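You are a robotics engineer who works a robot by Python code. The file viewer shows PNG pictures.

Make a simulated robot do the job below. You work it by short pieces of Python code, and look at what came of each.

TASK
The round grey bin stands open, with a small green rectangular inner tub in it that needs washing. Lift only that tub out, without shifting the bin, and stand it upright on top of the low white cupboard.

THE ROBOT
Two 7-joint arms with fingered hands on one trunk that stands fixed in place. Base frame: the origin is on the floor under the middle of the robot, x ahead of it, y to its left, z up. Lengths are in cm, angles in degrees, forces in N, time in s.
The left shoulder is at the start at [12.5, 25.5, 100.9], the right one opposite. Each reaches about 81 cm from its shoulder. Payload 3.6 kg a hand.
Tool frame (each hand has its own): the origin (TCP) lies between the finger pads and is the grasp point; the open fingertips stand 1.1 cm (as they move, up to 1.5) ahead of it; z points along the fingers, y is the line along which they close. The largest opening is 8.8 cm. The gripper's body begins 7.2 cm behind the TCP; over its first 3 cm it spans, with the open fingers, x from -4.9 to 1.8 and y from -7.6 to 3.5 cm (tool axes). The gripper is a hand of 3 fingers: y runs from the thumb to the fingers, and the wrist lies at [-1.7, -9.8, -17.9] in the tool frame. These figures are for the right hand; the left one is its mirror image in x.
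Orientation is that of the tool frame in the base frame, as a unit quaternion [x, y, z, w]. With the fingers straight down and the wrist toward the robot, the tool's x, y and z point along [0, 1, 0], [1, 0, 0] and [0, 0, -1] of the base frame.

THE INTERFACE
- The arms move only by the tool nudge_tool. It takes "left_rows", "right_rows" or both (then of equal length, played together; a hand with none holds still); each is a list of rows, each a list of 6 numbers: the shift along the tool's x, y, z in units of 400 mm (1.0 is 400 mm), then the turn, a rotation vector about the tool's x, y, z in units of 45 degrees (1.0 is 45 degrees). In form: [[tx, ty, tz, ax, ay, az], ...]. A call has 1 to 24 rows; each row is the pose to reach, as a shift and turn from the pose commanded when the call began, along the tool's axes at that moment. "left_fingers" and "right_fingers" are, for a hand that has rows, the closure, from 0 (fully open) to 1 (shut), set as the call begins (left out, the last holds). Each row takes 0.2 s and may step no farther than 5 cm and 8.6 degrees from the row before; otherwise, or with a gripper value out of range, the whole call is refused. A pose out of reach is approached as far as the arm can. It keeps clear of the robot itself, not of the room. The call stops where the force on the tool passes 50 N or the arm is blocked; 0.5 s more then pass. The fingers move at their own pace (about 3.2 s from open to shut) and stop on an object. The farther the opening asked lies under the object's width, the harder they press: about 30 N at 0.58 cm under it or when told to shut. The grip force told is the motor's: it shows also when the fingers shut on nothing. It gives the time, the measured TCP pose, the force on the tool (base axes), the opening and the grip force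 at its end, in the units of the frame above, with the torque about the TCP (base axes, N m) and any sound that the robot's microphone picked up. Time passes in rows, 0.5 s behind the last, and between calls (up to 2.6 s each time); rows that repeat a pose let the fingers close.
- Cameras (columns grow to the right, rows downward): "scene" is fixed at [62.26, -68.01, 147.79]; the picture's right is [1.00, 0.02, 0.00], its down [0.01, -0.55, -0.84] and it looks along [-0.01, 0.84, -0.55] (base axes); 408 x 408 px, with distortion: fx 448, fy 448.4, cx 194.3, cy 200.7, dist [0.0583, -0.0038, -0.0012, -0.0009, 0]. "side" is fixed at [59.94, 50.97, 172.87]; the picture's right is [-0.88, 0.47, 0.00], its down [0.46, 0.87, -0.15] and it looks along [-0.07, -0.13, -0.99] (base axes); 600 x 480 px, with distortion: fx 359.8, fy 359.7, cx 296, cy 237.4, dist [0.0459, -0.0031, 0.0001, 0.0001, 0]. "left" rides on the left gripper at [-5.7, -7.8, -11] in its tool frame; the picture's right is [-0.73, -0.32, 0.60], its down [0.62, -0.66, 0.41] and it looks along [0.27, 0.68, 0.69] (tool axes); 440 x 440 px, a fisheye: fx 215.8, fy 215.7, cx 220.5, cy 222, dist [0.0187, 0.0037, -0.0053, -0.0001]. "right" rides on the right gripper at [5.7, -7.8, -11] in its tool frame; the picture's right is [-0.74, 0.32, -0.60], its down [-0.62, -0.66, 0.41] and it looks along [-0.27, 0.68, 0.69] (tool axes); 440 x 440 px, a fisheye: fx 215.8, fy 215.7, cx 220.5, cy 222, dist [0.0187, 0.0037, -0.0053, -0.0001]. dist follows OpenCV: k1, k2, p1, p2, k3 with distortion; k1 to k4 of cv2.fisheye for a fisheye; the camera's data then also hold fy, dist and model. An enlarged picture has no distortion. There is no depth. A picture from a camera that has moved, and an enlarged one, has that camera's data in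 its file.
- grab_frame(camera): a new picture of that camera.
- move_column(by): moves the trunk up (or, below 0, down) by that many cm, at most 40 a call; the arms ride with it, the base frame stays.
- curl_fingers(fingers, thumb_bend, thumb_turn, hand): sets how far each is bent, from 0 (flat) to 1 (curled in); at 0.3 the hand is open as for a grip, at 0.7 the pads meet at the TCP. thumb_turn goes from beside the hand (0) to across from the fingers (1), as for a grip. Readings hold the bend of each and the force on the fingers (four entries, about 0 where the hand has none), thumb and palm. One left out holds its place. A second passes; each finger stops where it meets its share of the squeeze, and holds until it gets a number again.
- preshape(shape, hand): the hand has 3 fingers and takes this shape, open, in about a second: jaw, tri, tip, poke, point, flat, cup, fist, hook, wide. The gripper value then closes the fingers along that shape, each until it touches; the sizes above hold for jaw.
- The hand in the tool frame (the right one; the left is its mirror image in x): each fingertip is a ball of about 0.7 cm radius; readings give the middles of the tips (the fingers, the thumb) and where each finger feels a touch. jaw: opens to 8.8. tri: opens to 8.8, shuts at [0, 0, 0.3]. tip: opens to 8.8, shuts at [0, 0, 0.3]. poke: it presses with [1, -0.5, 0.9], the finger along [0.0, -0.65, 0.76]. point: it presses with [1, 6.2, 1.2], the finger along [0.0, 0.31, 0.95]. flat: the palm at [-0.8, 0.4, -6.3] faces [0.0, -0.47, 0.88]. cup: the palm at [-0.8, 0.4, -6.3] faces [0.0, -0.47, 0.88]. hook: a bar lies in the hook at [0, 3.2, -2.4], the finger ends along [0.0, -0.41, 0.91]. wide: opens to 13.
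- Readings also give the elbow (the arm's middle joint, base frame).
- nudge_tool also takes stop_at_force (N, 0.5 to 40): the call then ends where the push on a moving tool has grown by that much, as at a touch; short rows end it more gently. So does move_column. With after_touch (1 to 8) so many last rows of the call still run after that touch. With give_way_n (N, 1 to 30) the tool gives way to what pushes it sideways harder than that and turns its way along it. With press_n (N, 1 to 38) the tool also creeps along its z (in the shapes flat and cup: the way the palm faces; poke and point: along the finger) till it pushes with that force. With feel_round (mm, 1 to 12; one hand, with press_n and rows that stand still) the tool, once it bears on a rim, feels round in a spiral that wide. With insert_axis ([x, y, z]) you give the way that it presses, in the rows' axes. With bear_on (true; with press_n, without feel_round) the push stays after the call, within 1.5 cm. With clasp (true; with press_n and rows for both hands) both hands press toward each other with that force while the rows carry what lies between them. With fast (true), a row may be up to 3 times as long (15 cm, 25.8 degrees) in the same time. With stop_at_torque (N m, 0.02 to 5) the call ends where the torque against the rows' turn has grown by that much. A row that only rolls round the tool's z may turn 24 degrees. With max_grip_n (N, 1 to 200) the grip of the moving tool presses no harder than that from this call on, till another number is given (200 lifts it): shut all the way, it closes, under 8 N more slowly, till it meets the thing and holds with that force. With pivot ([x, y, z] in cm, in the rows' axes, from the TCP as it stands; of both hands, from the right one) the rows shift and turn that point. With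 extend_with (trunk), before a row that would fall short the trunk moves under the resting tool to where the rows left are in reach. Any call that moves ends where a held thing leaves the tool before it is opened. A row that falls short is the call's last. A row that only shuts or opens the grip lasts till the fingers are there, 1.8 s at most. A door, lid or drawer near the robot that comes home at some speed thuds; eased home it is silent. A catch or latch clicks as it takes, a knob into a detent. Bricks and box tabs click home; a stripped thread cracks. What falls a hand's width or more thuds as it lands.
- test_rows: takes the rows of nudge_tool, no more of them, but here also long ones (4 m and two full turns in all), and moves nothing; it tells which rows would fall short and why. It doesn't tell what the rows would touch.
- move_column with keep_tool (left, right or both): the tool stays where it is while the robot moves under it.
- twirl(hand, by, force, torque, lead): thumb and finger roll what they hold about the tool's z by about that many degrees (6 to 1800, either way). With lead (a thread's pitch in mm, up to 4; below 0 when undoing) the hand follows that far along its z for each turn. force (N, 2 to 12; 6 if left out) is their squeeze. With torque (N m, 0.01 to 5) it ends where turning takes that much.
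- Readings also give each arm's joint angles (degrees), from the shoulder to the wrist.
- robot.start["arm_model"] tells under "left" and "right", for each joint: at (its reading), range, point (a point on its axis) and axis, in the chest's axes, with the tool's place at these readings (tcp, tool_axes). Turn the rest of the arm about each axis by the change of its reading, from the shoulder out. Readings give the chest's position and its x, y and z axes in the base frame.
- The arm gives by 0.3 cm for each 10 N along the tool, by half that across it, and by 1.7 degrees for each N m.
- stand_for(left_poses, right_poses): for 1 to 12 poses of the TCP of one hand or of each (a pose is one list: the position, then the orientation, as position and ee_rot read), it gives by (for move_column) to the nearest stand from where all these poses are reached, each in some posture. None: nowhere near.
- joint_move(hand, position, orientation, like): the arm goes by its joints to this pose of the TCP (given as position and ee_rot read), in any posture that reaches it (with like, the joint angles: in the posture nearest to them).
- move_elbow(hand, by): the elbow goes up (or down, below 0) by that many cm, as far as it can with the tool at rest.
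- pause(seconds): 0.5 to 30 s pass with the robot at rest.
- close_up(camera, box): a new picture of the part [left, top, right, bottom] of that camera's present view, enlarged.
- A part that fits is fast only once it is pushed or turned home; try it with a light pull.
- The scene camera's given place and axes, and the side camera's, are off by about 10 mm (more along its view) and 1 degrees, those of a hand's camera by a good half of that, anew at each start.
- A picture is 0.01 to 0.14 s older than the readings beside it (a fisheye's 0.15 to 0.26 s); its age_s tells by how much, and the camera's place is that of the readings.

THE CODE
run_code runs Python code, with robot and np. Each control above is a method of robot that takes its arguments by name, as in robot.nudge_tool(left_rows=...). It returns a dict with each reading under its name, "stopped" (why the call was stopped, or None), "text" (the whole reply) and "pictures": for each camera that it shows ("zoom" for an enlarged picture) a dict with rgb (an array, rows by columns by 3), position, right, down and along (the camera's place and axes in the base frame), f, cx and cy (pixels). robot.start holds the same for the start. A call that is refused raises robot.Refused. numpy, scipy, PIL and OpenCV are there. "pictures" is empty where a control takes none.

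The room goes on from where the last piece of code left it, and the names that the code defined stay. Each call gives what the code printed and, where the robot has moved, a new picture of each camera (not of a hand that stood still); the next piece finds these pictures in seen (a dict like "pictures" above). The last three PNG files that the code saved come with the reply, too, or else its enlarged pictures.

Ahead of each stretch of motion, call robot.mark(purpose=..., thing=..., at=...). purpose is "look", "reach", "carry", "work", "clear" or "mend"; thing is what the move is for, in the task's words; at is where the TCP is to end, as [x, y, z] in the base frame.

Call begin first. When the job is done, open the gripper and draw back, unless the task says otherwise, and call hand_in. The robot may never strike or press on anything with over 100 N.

Request:
begin()

```text
The code runs in /workdir/runs/start0.
time_s: 0.0
left_position: [31.53, 47.91, 107.37]
left_ee_rot: [0.707, 0.707, -0.002, 0.0]
left_force: [0.3, -0.4, 0.0]
left_ft_torque: [-0.01, 0.02, -0.01]
left_width: 8.74
left_grasp_force: 0.1
left_shape: jaw
left_bend: [0.3, 0.3, 0.97]
left_finger forces: [0.1, 0.1, 0.1, 0.1, 0.1, 0.0]
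left_fingertips: [[-0.96, 5.08, 0.27], [1.02, 5.11, 0.29], [0.08, -5.12, 0.12]]
left_joint angles: [-34.9, 80.1, 117.4, 119.2, 105.0, -115.5, 22.6]
left_elbow: [9.67, 56.85, 100.31]
right_position: [40.99, 6.44, 105.26]
right_ee_rot: [0.707, 0.707, -0.002, 0.0]
right_force: [-0.2, -0.5, -0.3]
right_ft_torque: [0.0, 0.01, 0.02]
right_width: 8.76
right_grasp_force: 0.1
right_shape: jaw
right_bend: [0.3, 0.3, 0.97]
right_finger forces: [0.1, 0.0, 0.0, 0.1, 0.0, 0.1]
right_fingertips: [[0.99, 5.11, 0.33], [-0.97, 5.08, 0.29], [0.07, -5.14, 0.11]]
right_joint angles: [131.4, -2.0, -66.8, 104.0, 83.5, -115.4, 102.1]
right_elbow: [39.92, -21.64, 115.11]
trunk travel left (down, up): [-15.5, 60.2]
chest position: [10.85, 0.25, 101.28]
chest axes: [[0.9607, -0.0004, -0.2776], [0.0, 1.0, -0.0016], [0.2776, 0.0015, 0.9607]]
at 0 s; pictures: scene, right, left, side
```

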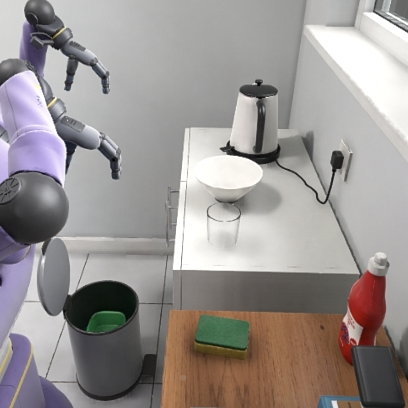

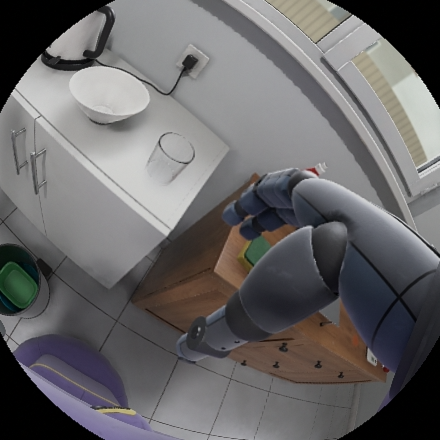

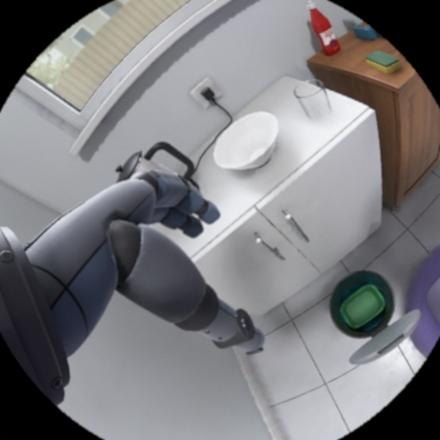

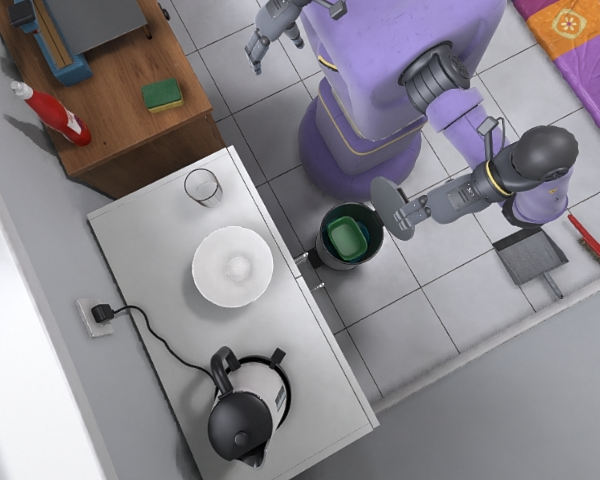

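```python
print(robot.start.keys())
import json
print(robot.start['arm_model'])
for k,v in robot.start['pictures'].items():
    print(k,{a:(b if a!='rgb' else b.shape) for a,b in v.items()})
z1=robot.close_up(camera='side',box=[300,170,420,290])
z2=robot.close_up(camera='scene',box=[20,230,198,408])
z3=robot.close_up(camera='left',box=[315,255,435,375])
print(z1['text'])
```

```text
dict_keys(['stopped', 'text', 'time_s', 'left_position', 'left_ee_rot', 'left_force', 'left_ft_torque', 'left_width', 'left_grasp_force', 'left_shape', 'left_bend', 'left_finger forces', 'left_fingertips', 'left_joint angles', 'left_elbow', 'right_position', 'right_ee_rot', 'right_force', 'right_ft_torque', 'right_width', 'right_grasp_force', 'right_shape', 'right_bend', 'right_finger forces', 'right_fingertips', 'right_joint angles', 'right_elbow', 'trunk travel left (down, up)', 'chest position', 'chest axes', 'pictures', 'arm_model'])
{'left': {'at': [-34.89, 80.15, 117.36, 119.16, 105.02, -115.55, 22.61], 'range': [[-66.0, 170.0], [-23.0, 147.0], [-147.0, 147.0], [2.0, 144.0], [-164.0, 164.0], [-115.0, 115.0], [-172.0, 172.0]], 'point': [[1.62, 18.5, 0.05], [1.62, 25.3, 0.06], [0.7, 34.52, -1.24], [-1.09, 56.48, -1.42], [0.24, 55.99, 8.14], [3.23, 49.17, 26.25], [7.64, 49.17, 22.96]], 'axis': [[0.0004, -1.0, -0.0015], [0.8222, 0.0012, -0.5692], [0.0979, -0.9854, 0.1392], [0.9879, 0.0793, -0.1331], [-0.1526, 0.3486, -0.9248], [-0.2301, -0.9225, -0.3098], [-0.8014, -0.001, 0.5982]], 'slides': [False, False, False, False, False, False, False], 'tcp': [17.63, 47.52, 11.81], 'tool_axes': [[0.0002, 1.0, 0.0019], [0.96, -0.0007, 0.28], [0.28, 0.0018, -0.96]]}, 'right': {'at': [131.38, -1.99, -66.81, 103.96, 83.53, -115.41, 102.11], 'range': [[-66.0, 170.0], [-23.0, 147.0], [-147.0, 147.0], [2.0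, 144.0], [-164.0, 164.0], [-115.0, 115.0], [-172.0, 172.0]], 'point': [[1.64, -18.82, -0.01], [1.64, -25.62, -0.02], [8.64, -25.31, 6.19], [24.13, -21.89, 21.48], [21.83, -13.01, 24.53], [12.87, 4.28, 26.62], [17.28, 4.29, 23.33]], 'axis': [[0.0004, -1.0, -0.0015], [0.6637, 0.0015, -0.748], [0.7476, 0.034, 0.6633], [-0.5996, -0.3949, 0.696], [-0.4575, 0.8828, 0.1067], [0.5849, 0.2083, 0.7839], [0.8013, 0.0016, -0.5983]], 'slides': [False, False, False, False, False, False, False], 'tcp': [27.27, 5.99, 12.18], 'tool_axes': [[-0.0004, 1.0, 0.0021], [0.96, -0.0002, 0.2799], [0.2799, 0.0021, -0.96]]}}
scene {'position': array([ 62.26, -68.01, 147.79]), 'right': array([0.9999, 0.0165, 0.    ]), 'down': array([ 0.009 , -0.5462, -0.8376]), 'along': array([-0.0138,  0.8375, -0.5463]), 'f': 448.0, 'cx': 194.3, 'cy': 200.7, 'fy': 448.4, 'dist': array([ 0.0583, -0.0038, -0.0012, -0.0009,  0.    ]), 'model': 'radial', 'age_s': 0.076, 'rgb': (408, 408, 3)}
right {'position': array([ 33.05,  12.14, 116.06]), 'right': array([ 0.3184, -0.7337,  0.6002]), 'down': array([-0.6655, -0.6239, -0.4098]), 'along': array([ 0.6751, -0.2689, -0.6869]), 'f': 215.8, 'cx': 220.5, 'cy': 222.0, 'fy': 215.7, 'dist': array([ 0.0187,  0.0037, -0.0053, -0.0001]), 'model': 'fisheye', 'age_s': 0.204, 'rgb': (440, 440, 3)}
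left {'position': array([ 23.58,  42.1 , 118.38]), 'right': array([-0.3189, -0.736 , -0.5973]), 'down': array([-0.6663,  0.6223, -0.411 ]), 'along': array([ 0.6741,  0.2669, -0.6888]), 'f': 215.8, 'cx': 220.5, 'cy': 222.0, 'fy': 215.7, 'dist': array([ 0.0187,  0.0037, -0.0053, -0.0001]), 'model': 'fisheye', 'age_s': 0.161, 'rgb': (440, 440, 3)}
side {'position': array([ 59.94,  50.97, 172.87]), 'right': array([-0.8827,  0.4699,  0.    ]), 'down': array([ 0.4647,  0.8729, -0.1483]), 'along': array([-0.0697, -0.1309, -0.9889]), 'f': 359.8, 'cx': 296.0, 'cy': 237.4, 'fy': 359.7, 'dist': array([ 0.0459, -0.0031,  0.0001,  0.0001,  0.    ]), 'model': 'radial', 'age_s': 0.084, 'rgb': (480, 600, 3)}
3.99 times; it has an f, cx and cy of its own
at 0 s; pictures: 002_zoom.png, 003_zoom.png, 004_zoom.png
```

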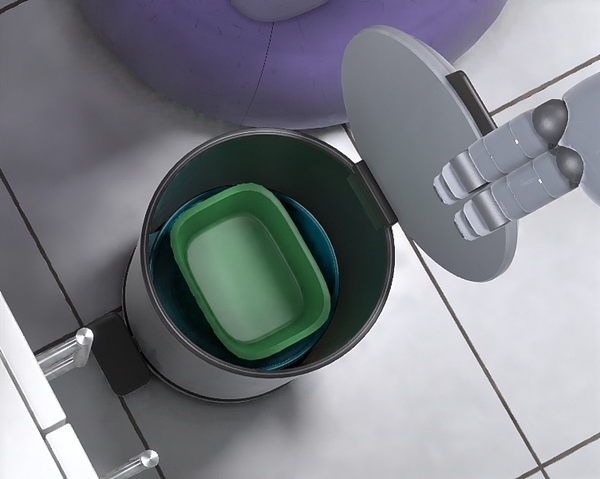

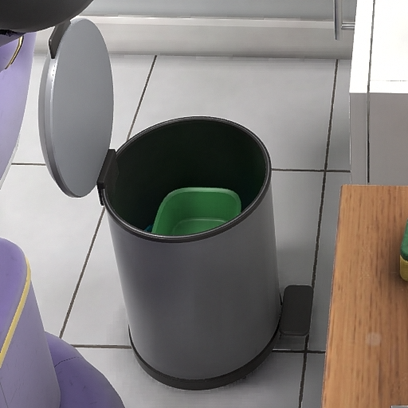

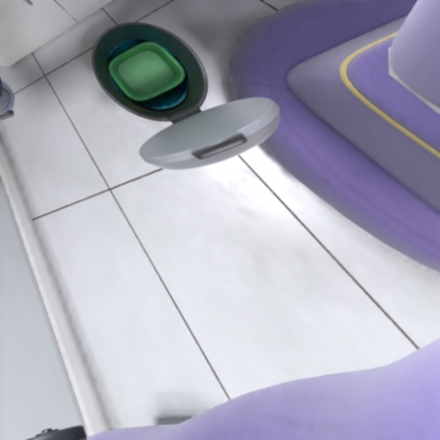

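```python
import cv2
from PIL import Image, ImageDraw
from scipy.spatial.transform import Rotation as Rot
from scipy.optimize import least_squares
def info(p): return {a:(b if a!='rgb' else b.shape) for a,b in p.items()}
for z in (z1,z2,z3): print(info(z['pictures']['zoom']))
def Kmat(p): return np.array([[p['f'],0,p['cx']],[0,p.get('fy',p['f']),p['cy']],[0,0,1.]])
def Rm(p): return np.array([p['right'],p['down'],p['along']])
def ray(p,uv):
    uv=np.array(uv,float).reshape(-1,1,2)
    K=Kmat(p)
    if p.get('model')=='fisheye': n=cv2.fisheye.undistortPoints(uv,K,np.array(p['dist']))
    else: n=cv2.undistortPoints(uv,K,np.array(p['dist']) if p.get('dist') is not None else None)
    n=n.reshape(-1,2); d=np.c_[n,np.ones(len(n))]@Rm(p)
    d/=np.linalg.norm(d,axis=1)[:,None]
    return d[0] if len(d)==1 else d
def proj(p,X):
    X=np.array(X,float).reshape(-1,3); c=(X-p['position'])@Rm(p).T
    K=Kmat(p)
    if p.get('model')=='fisheye': uv=cv2.fisheye.projectPoints(c.reshape(-1,1,3),np.zeros(3),np.zeros(3),K,np.array(p['dist']))[0]
    else: uv=cv2.projectPoints(c,np.zeros(3),np.zeros(3),K,np.array(p['dist']) if p.get('dist') is not None else None)[0]
    uv=uv.reshape(-1,2)
    return uv[0] if len(uv)==1 else uv
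def onz(p,uv,z):
    d=np.atleast_2d(ray(p,uv)); o=np.array(p['position']); X=o+d*((z-o[2])/d[:,2])[:,None]
    return X[0] if len(X)==1 else X
def tri(*obs):
    A=np.zeros((3,3));b=np.zeros(3)
    for p,uv in obs:
        d=ray(p,uv);M=np.eye(3)-np.outer(d,d);A+=M;b+=M@p['position']
    X=np.linalg.solve(A,b)
    return X,[round(float(np.linalg.norm(np.cross(X-p['position'],ray(p,uv)))),2) for p,uv in obs]
def zoom(cam,box): return robot.close_up(camera=cam,box=box)['pictures']['zoom']
def save(p,name,s=1,gamma=1):
    a=p['rgb'] if isinstance(p,dict) else p
    a=(255*(a/255.)**gamma).astype(np.uint8)
    im=Image.fromarray(a)
    if s!=1: im=im.resize((int(im.width*s),int(im.height*s)),Image.BICUBIC)
    im.save(name)
np.set_printoptions(precision=2,suppress=True)
S0=robot.start['pictures']
A=zoom('side',[308,196,394,276]); B=zoom('scene',[58,268,146,356]); C=zoom('left',[324,266,400,342]); D=zoom('right',[0,240,70,320])
save(A,'a.png',1.6,.7);save(B,'b.png',2,.7);save(C,'c.png',2,.7)
print(info(A),info(B),info(C),info(D))
```

```text
{'position': array([ 59.94,  50.97, 172.87]), 'right': array([-0.8827,  0.4699,  0.    ]), 'down': array([ 0.4647,  0.8729, -0.1483]), 'along': array([-0.0697, -0.1309, -0.9889]), 'f': 1436.7, 'cx': 45.7, 'cy': 268.6, 'age_s': 0.084, 'rgb': (479, 600, 3)}
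{'position': array([ 62.26, -68.01, 147.79]), 'right': array([0.9999, 0.0165, 0.    ]), 'down': array([ 0.009 , -0.5462, -0.8376]), 'along': array([-0.0138,  0.8375, -0.5463]), 'f': 1036.7, 'cx': 399.2, 'cy': -66.9, 'age_s': 0.076, 'rgb': (408, 408, 3)}
{'position': array([ 23.58,  42.1 , 118.38]), 'right': array([-0.3189, -0.736 , -0.5973]), 'down': array([-0.6663,  0.6223, -0.411 ]), 'along': array([ 0.6741,  0.2669, -0.6888]), 'f': 222.2, 'cx': -36.7, 'cy': -36.7, 'age_s': 0.161, 'rgb': (440, 440, 3)}
{'position': array([ 59.94,  50.97, 172.87]), 'right': array([-0.88,  0.47,  0.  ]), 'down': array([ 0.46,  0.87, -0.15]), 'along': array([-0.07, -0.13, -0.99]), 'f': 2153.0, 'cx': -28.2, 'cy': 247.6, 'age_s': 0.084, 'rgb': (479, 600, 3)} {'position': array([ 62.26, -68.01, 147.79]), 'right': array([1.  , 0.02, 0.  ]), 'down': array([ 0.01, -0.55, -0.84]), 'along': array([-0.01,  0.84, -0.55]), 'f': 2090.1, 'cx': 631.5, 'cy': -311.6, 'age_s': 0.076, 'rgb': (408, 408, 3)} {'position': array([ 23.58,  42.1 , 118.38]), 'right': array([-0.32, -0.74, -0.6 ]), 'down': array([-0.67,  0.62, -0.41]), 'along': array([ 0.67,  0.27, -0.69]), 'f': 606.2, 'cx': -318.4, 'cy': -101.4, 'age_s': 0.161, 'rgb': (440, 440, 3)} {'position': array([ 33.05,  12.14, 116.06]), 'right': array([ 0.32, -0.73,  0.6 ]), 'down': array([-0.67, -0.62, -0.41]), 'along': array([ 0.68, -0.27, -0.69]), 'f': 459.6, 'cx': 820.8, 'cy': 14.5, 'age_s': 0.204, 'rgb': (440, 440, 3)}
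at 0 s; pictures: a.png, b.png, c.png
```

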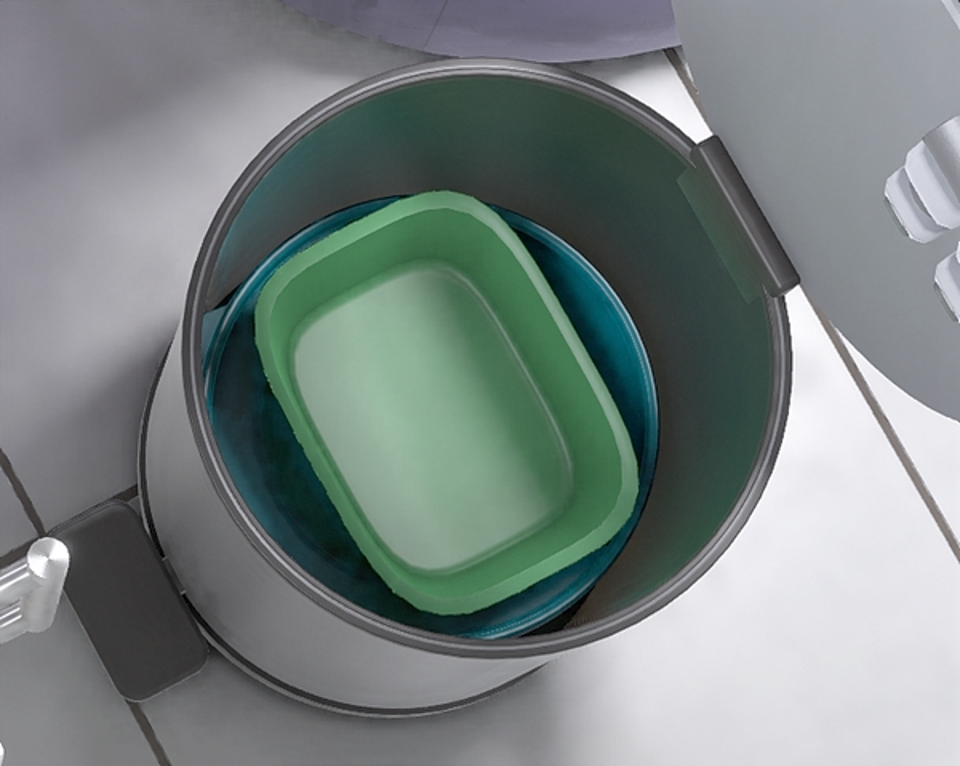

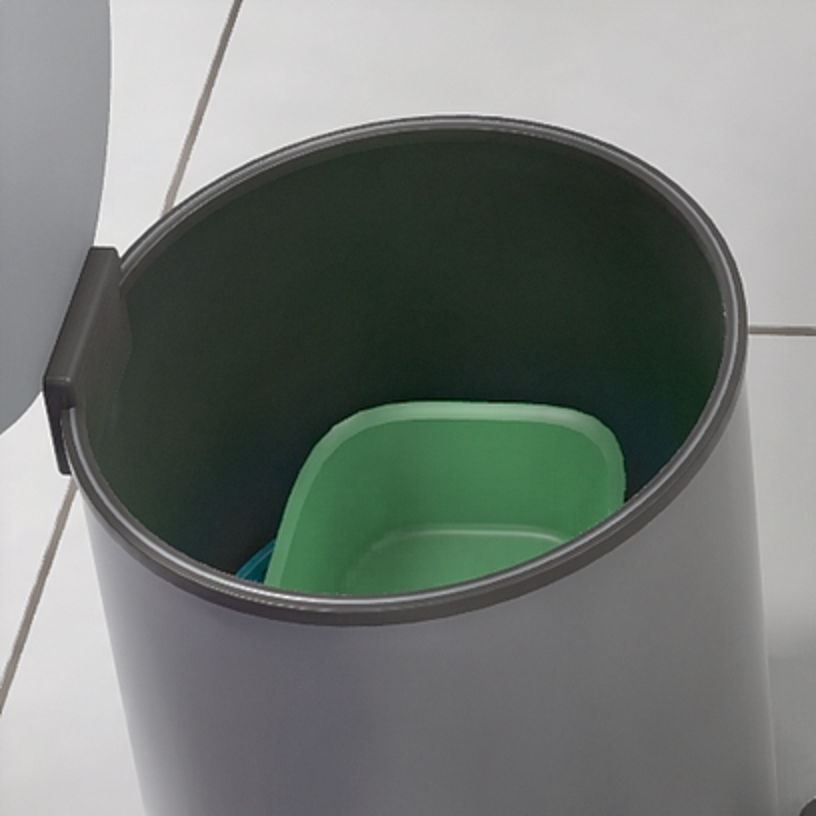

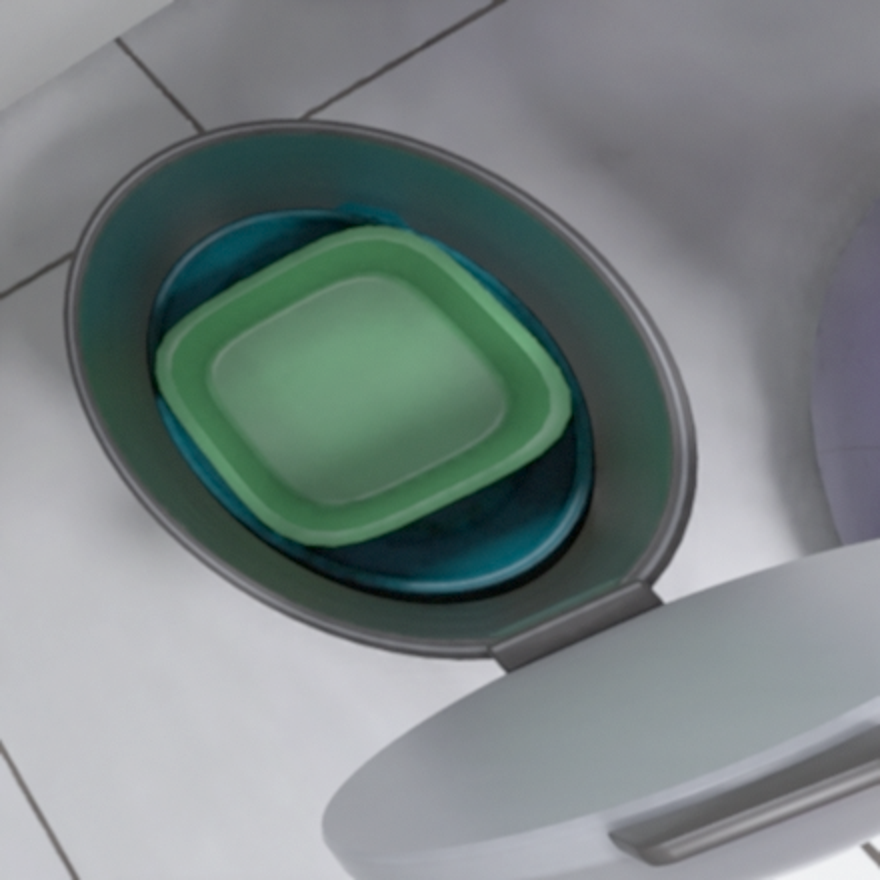

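```python
rimA=np.array([(480,58),(400,66),(320,101),(250,161),(205,235),(183,330),(188,420),(220,500),(280,575),(360,628),(480,658),(580,648),(670,604),(740,535),(780,450),(793,360),(660,113),(580,72)])/1.6
rimB=np.array([(470,115),(380,123),(280,153),(200,195),(130,250),(560,123),(640,155),(710,215),(742,280)])/2
rimC=np.array([(280,119),(200,130),(120,180),(75,255),(64,320),(80,410),(130,490),(200,560),(300,624),(400,656),(480,657),(670,565),(697,470),(680,380),(620,285),(520,195),(400,137)])/2
def circ_res(x,obs):
    r=[]
    for p,uv in obs:
        X=onz(p,uv,x[2]); r+=list(np.linalg.norm(X[:,:2]-x[:2],axis=1)-x[3])
    return np.array(r)
for obs in ([(A,rimA),(B,rimB),(C,rimC)],[(A,rimA),(B,rimB)],[(A,rimA),(C,rimC)],[(B,rimB),(C,rimC)]):
    s=least_squares(circ_res,[35,40,40,12],args=(obs,));print(s.x,s.fun.std())
tubA=np.array([(440,191),(400,201),(340,231),(290,260),(262,290),(254,325),(265,375),(300,445),(345,525),(385,582),(415,607),(450,614),(500,596),(560,570),(610,540),(634,510),(638,475),(620,420),(580,345),(540,272),(505,220),(475,198)])/1.6
tubB=np.array([(266,580),(280,525),(298,475),(325,435),(360,411),(410,401),(480,402),(550,405),(595,417),(620,445),(626,480)])/2
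tubC=np.array([(380,225),(340,233),(280,262),(220,300),(175,333),(156,365),(165,400),(205,460),(255,518),(290,540),(330,547),(380,536),(450,504),(520,468),(560,435),(573,402),(558,367),(510,315),(460,266),(420,235)])/2
def sd_rr(P,c,th,a,b,r):
    q=(P-c)@np.array([[np.cos(th),-np.sin(th)],[np.sin(th),np.cos(th)]])
    d=np.abs(q)-[a-r,b-r]
    return np.linalg.norm(np.maximum(d,0),axis=1)+np.minimum(d.max(1),0)-r
def tub_res(x,obs):
    r=[]
    for p,uv in obs:
        X=onz(p,uv,x[2]); r+=list(sd_rr(X[:,:2],x[:2],*x[3:]))
    return np.array(r)
for obs in ([(A,tubA),(B,tubB),(C,tubC)],[(A,tubA),(B,tubB)],[(A,tubA),(C,tubC)],[(B,tubB),(C,tubC)]):
    s=least_squares(tub_res,[35,40,25,0,6,8,3],args=(obs,));print(s.x,s.fun.std())
save(D,'d.png',2,.7)
E=zoom('scene',[150,70,380,300]);F=zoom('side',[70,130,400,480])
save(E,'e.png',2);save(F,'f.png',1.8)
```

```text
[29.97 40.64 34.   12.4 ] 0.501584212218489
[29.65 41.18 33.28 12.56] 0.3368983145782891
[30.12 40.63 33.23 12.49] 0.4597036124739096
[29.88 39.96 34.94 12.17] 0.25262307645902343
[29.94 40.67 21.71  0.07  6.62  9.01  4.43] 0.5716143235168979
[29.65 41.31 20.97  0.08  6.74  8.93  4.42] 0.4535200724773354
[30.13 40.68 21.02  0.    6.52  9.09  4.18] 0.4709629503297138
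[29.81 39.88 22.83  0.08  6.54  8.81  4.35] 0.33005677782770204
at 0 s; pictures: d.png, e.png, f.png
```

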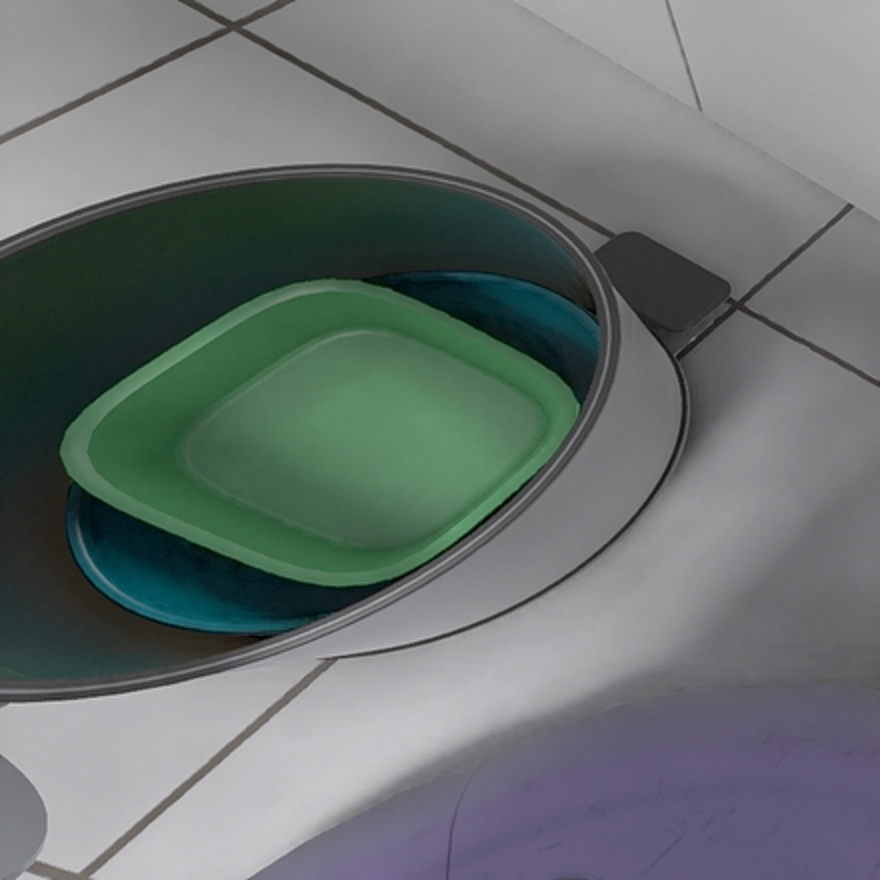

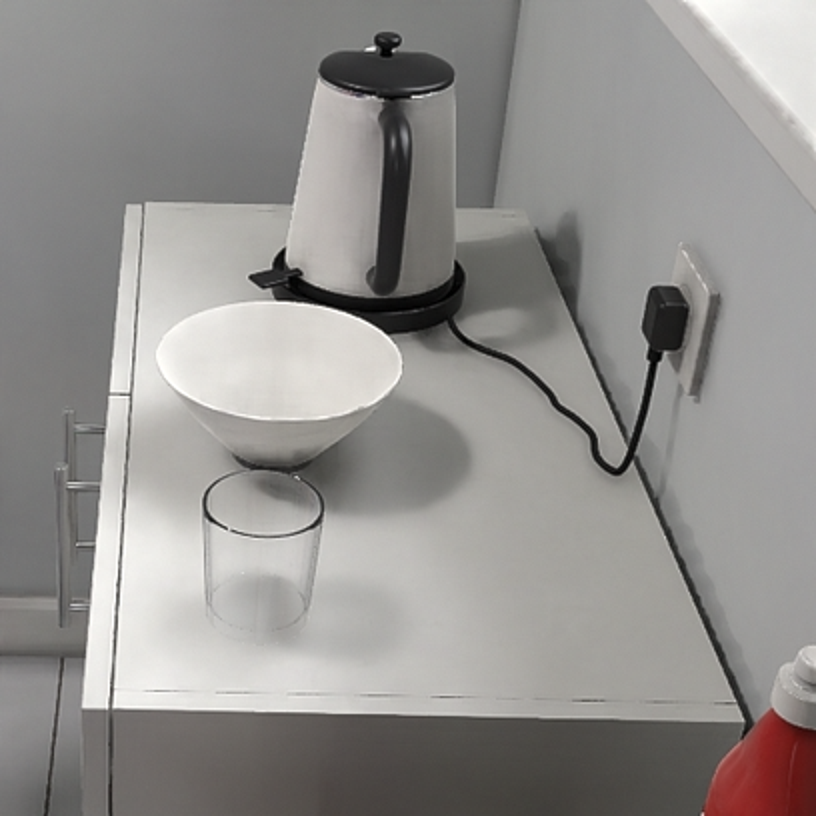

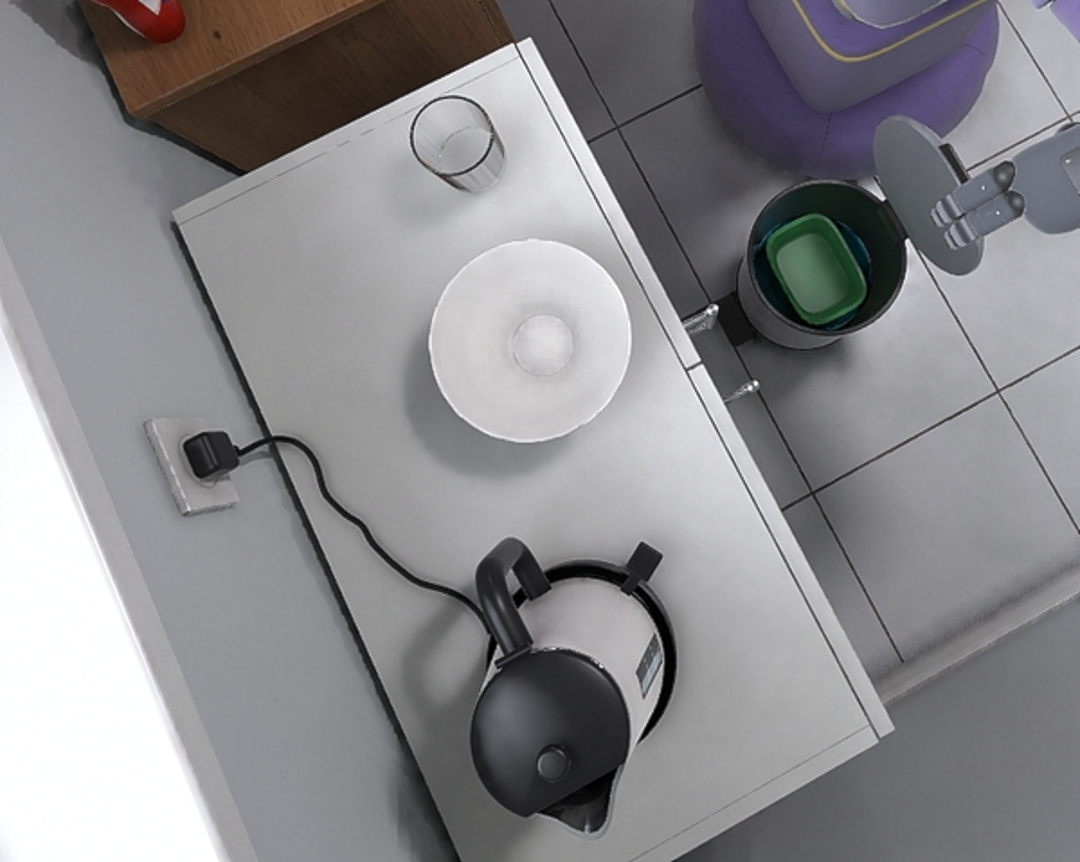

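```python
e=lambda u,v:(E,(u/2,v/2)); f=lambda u,v:(F,(u/1.8,v/1.8))
sl=lambda u,v:(S0['left'],(u,v)); sr=lambda u,v:(S0['right'],(u,v))
print('front near',tri(e(82,708),f(531,38)),tri(sl(375,110),sr(170,234)))
print('back near',tri(e(743,722),f(173,211)),tri(sl(286,76),sr(230,149)))
print('front far',tri(e(126,204),f(893,730)))
print('door gap',tri(e(108,394),f(703,364)),tri(sl(257,208),sr(35,120)))
print('knob',tri(e(388,38),f(553,764)))
print('switch',tri(e(265,277),f(646,558)))
print('bowl rim',tri(e(280,358),f(530,341)))
print('glass rim',tri(e(264,502),f(453,137)))
print('plug',tri(e(664,310),f(208,452)))
print('handle',tri(e(60,467),f(713,310)),tri(e(69,413),f(754,386)))
G=zoom('left',[190,60,400,270]);H=zoom('right',[20,40,250,270])
save(G,'g.png',2);save(H,'h.png',2)
save(S0['side'],'i.png',2)
```

```text
front near (array([56.38,  8.23, 79.47]), [0.22, 0.22]) (array([57.5 ,  6.46, 78.72]), [0.11, 0.11])
back near (array([98.17,  7.78, 79.48]), [0.48, 0.48]) (array([100.44,   6.08,  78.56]), [0.1, 0.1])
front far (array([56.68, 88.74, 78.23]), [0.44, 0.44])
door gap (array([56.4 , 48.24, 78.85]), [0.32, 0.32]) (array([56.81, 47.08, 79.4 ]), [0.47, 0.47])
knob (array([ 80.42,  69.33, 102.76]), [0.41, 0.41])
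switch (array([70.11, 62.17, 83.04]), [0.37, 0.37])
bowl rim (array([70.11, 38.92, 87.74]), [0.32, 0.32])
glass rim (array([67.9 , 17.95, 88.76]), [0.18, 0.18])
plug (array([97.65, 35.44, 94.13]), [0.58, 0.58])
handle (array([52.52, 43.43, 74.57]), [0.31, 0.31]) (array([52.57, 52.81, 74.15]), [0.22, 0.22])
at 0 s; pictures: g.png, h.png, i.png
```

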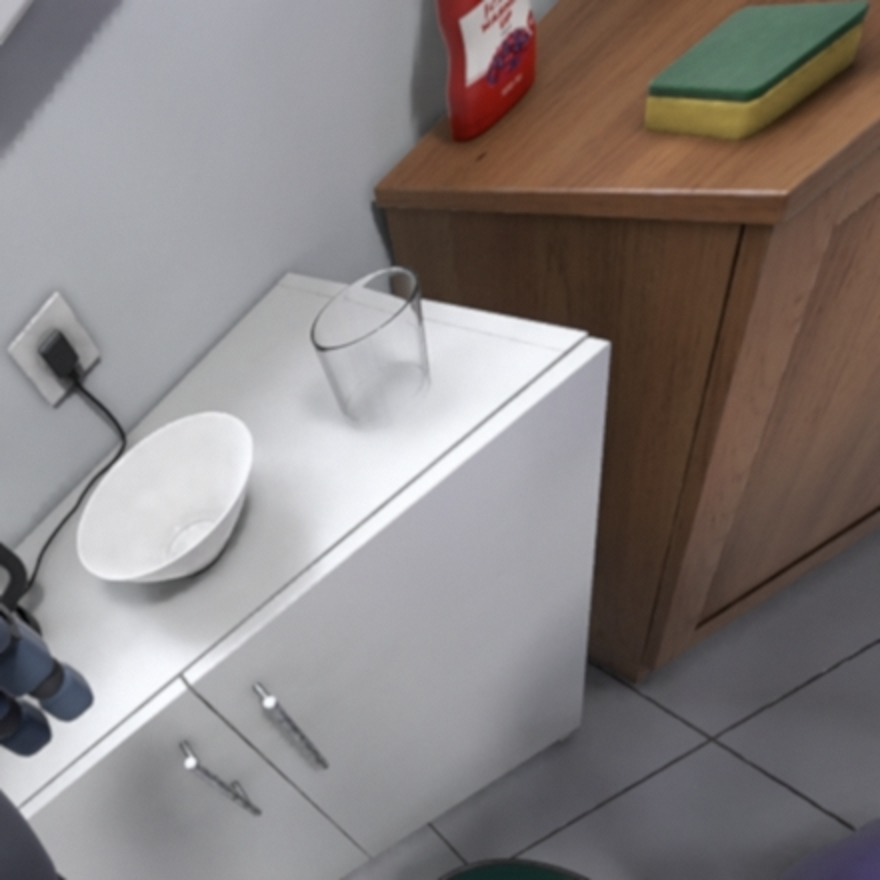

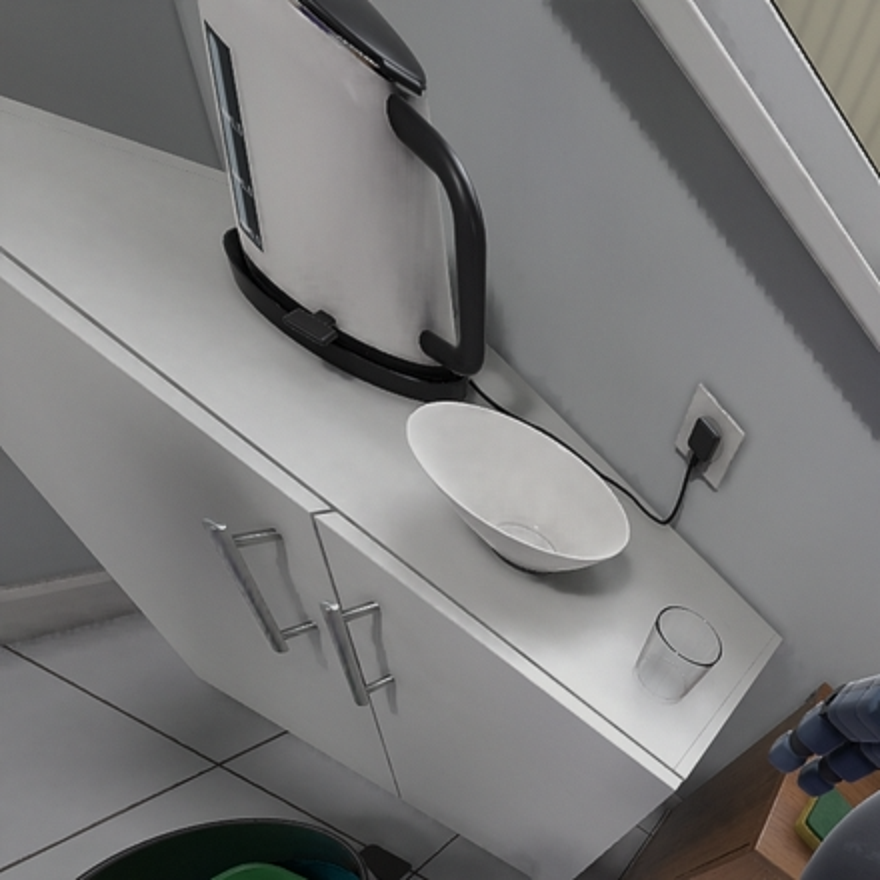

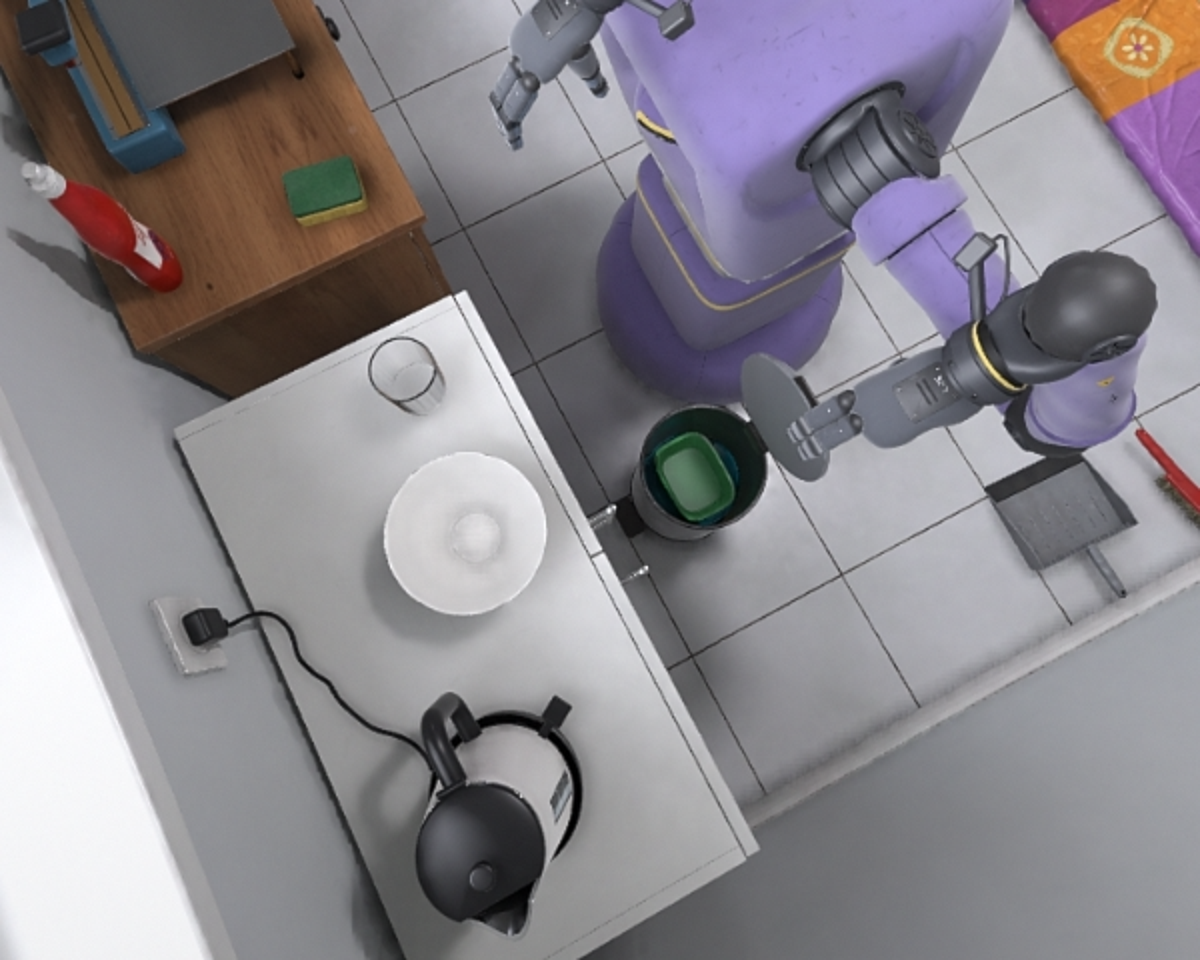

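```python
R0=np.array([[0,1,0],[1,0,0],[0,0,-1.]]).T
def ori(yaw=0,tilt=0,roll=0):
    # tilt>0: the fingers point more along tool +y (forward)
    return Rot.from_euler('z',yaw,degrees=True)*Rot.from_matrix(R0)*Rot.from_euler('x',-tilt,degrees=True)*Rot.from_euler('y',roll,degrees=True)
print(ori(0,10).as_matrix())
def pose(p,R): return [float(a) for a in list(p)+list(R.as_quat())]
def sf(*ps):
    r=robot.stand_for(left_poses=[pose(*p) for p in ps]); return r
print(sf(([36.2,40.5,19.5],ori(0,-10))))
for t in (-10,0,10):
    print('grasp',t,sf(([36.2,40.5,19.5],ori(0,t)))['text'])
    for x in (76,80,84,88,92,96,100):
        print(t,x,sf(([x,20,83.5],ori(0,t)))['text'])
```

```text
[[ 0.    0.98  0.17]
 [ 1.    0.    0.  ]
 [ 0.    0.17 -0.98]]
{'stopped': None, 'text': 'by: -10.0', 'by': -10.0, 'pictures': {}}
grasp -10 by: -10.0
-10 76 by: -10.0
-10 80 by: None
-10 84 by: None
-10 88 by: None
-10 92 by: None
-10 96 by: None
-10 100 by: None
grasp 0 by: -10.0
0 76 by: -10.0
0 80 by: -10.0
0 84 by: None
0 88 by: None
0 92 by: None
0 96 by: None
0 100 by: None
grasp 10 by: None
10 76 by: -10.0
10 80 by: -10.0
10 84 by: -10.0
10 88 by: None
10 92 by: None
10 96 by: None
10 100 by: None
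at 0 s; pictures: scene, side
```

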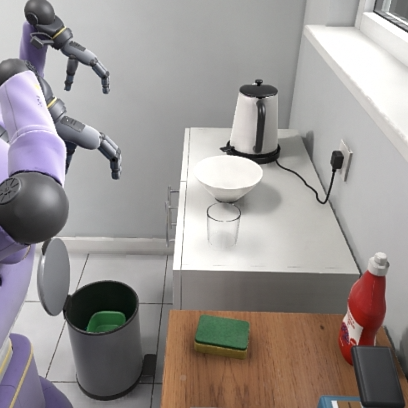

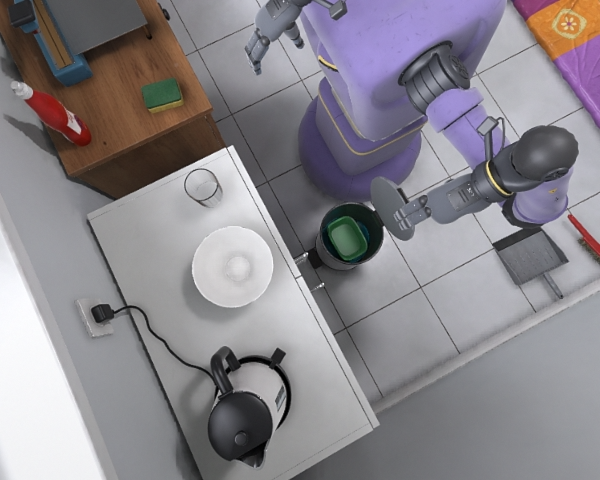

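```python
st=robot.start
cur={'p':np.array(st['left_position']),'R':Rot.from_quat(st['left_ee_rot'])}
def rows_to(poses,p0=None,Rr=None):
    p0=cur['p'] if p0 is None else p0; Rr=cur['R'] if Rr is None else Rr
    return [[float(a) for a in list(Rr.inv().apply(np.array(p)-p0)/40)+list((Rr.inv()*R).as_rotvec(degrees=True)/45)] for p,R in poses]
for x in (72,76,80,84,88,92):
    print(x,robot.test_rows(left_rows=rows_to([([60,25,100],ori()),([x,20,83.5],ori())]))['text'])
print(robot.test_rows(left_rows=rows_to([([36,40.5,60],ori()),([36,40.5,40],ori()),([36,40.5,30],ori()),([36,40.5,19.5],ori())]))['text'])
# reach boundary by wrist position
W=np.array([1.7,-9.8,-17.9])
for z in (50,60,70,80,90,100,110,120):
    out=[];last=None
    for x in range(56,86,1):
        R=ori(0,40); p=np.array([x,25.5,z])-R.apply(W)
        b=sf((p,R))['by']
        if b!=last or not out: out.append((x,b))
        last=b
        if b is None: break
    print(z,out)
```

```text
72 every row is in reach
left fingertips at the last pose, as now bent (base frame): [[77.0, 18.9, 83.5], [77.0, 20.9, 83.5], [66.8, 19.9, 83.6]]
76 left hand would fall short: row 2 (row 2: joint 1, 2 at its end (1 is at the shoulder); short by 4.6 cm and 0.0 degrees; another posture of the arm reaches the last pose; with extend_with the robot looks for a place from which the rows are in reach)
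left fingertips at the last pose, as now bent (base frame): [[81.0, 18.9, 83.5], [81.0, 20.9, 83.5], [70.8, 19.9, 83.6]]
80 left hand would fall short: row 2 (row 2: joint 1, 2 at its end (1 is at the shoulder); short by 8.9 cm and 0.0 degrees; another posture of the arm reaches the last pose; with extend_with the robot looks for a place from which the rows are in reach)
left fingertips at the last pose, as now bent (base frame): [[85.0, 18.9, 83.5], [85.0, 20.9, 83.5], [74.8, 19.9, 83.6]]
84 left hand would fall short: row 2 (row 2: joint 1, 2 at its end (1 is at the shoulder); short by 13.2 cm and 0.0 degrees; the last pose is in reach with the trunk moved by -5.0 cm; with extend_with the robot looks for a place from which the rows are in reach)
left fingertips at the last pose, as now bent (base frame): [[89.0, 18.9, 83.5], [89.0, 20.9, 83.5], [78.8, 19.9, 83.7]]
88 left hand would fall short: row 2 (row 2: joint 2 at its end (1 is at the shoulder); short by 17.3 cm and 0.0 degrees; no clear posture reaches the last pose from here; with extend_with the robot looks for a place from which the rows are in reach)
left fingertips at the last pose, as now bent (base frame): [[93.0, 18.9, 83.5], [93.0, 20.9, 83.5], [82.8, 19.9, 83.7]]
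92 left hand would fall short: row 2 (row 2: joint 2 at its end (1 is at the shoulder); short by 21.3 cm and 0.0 degrees; no clear posture reaches the last pose from here; with extend_with the robot looks for a place from which the rows are in reach)
left fingertips at the last pose, as now bent (base frame): [[97.0, 18.9, 83.5], [97.0, 20.9, 83.5], [86.8, 19.9, 83.7]]
left hand would fall short: row 1, 4 (row 1: joint 4 at its end (1 is at the shoulder); short by 27.9 cm and 0.0 degrees; the last pose is in reach with the trunk moved by -15.0 cm; with extend_with the robot looks for a place from which the rows are in reach)
left fingertips at the last pose, as now bent (base frame): [[41.2, 39.5, 19.4], [41.2, 41.5, 19.4], [31.0, 40.6, 19.6]]
50 [(56, -10.0), (58, None)]
60 [(56, -10.0), (66, None)]
70 [(56, -10.0), (71, None)]
80 [(56, 0.0), (57, -10.0), (74, None)]
90 [(56, 0.0), (60, -10.0), (75, None)]
100 [(56, 0.0), (62, -10.0), (74, None)]
110 [(56, 0.0), (61, -10.0), (72, None)]
120 [(56, 0.0), (67, None)]
at 0 s; pictures: scene, side
```

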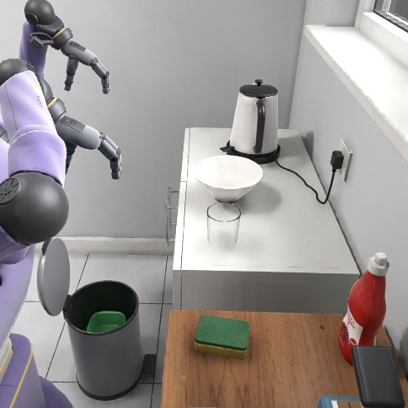

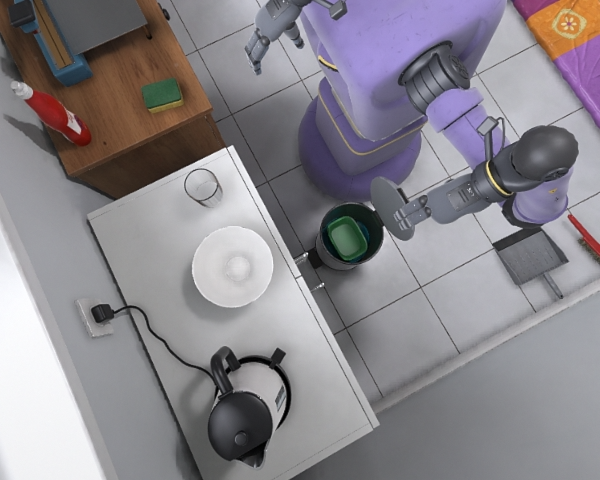

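```python
I=zoom('scene',[10,0,120,110]);J=zoom('scene',[30,90,135,195]);K=zoom('side',[370,100,590,276])
def mark(p,name,pts,s=2,gamma=.8):
    im=Image.fromarray((255*(p['rgb']/255.)**gamma).astype(np.uint8)); im=im.resize((int(im.width*s),int(im.height*s)),Image.BICUBIC); d=ImageDraw.Draw(im)
    for u,v in np.atleast_2d(proj(p,pts)):
        u=(u+.5)*s;v=(v+.5)*s; d.ellipse([u-2,v-2,u+2,v+2],fill=(255,0,0))
    im.save(name)
def tips(r,h): return Rot.from_quat(r[h+'_ee_rot']).apply(np.array(r[h+'_fingertips']))+r[h+'_position']
Lp=np.r_[tips(st,'left'),[cur['p']+cur['R'].apply(W)],[S0['left']['position']],[st['left_elbow']]]
mark(I,'a.png',Lp);mark(J,'b.png',tips(st,'right'));mark(K,'c.png',Lp,1.7)
```

```text
at 0 s; pictures: a.png, b.png, c.png
```

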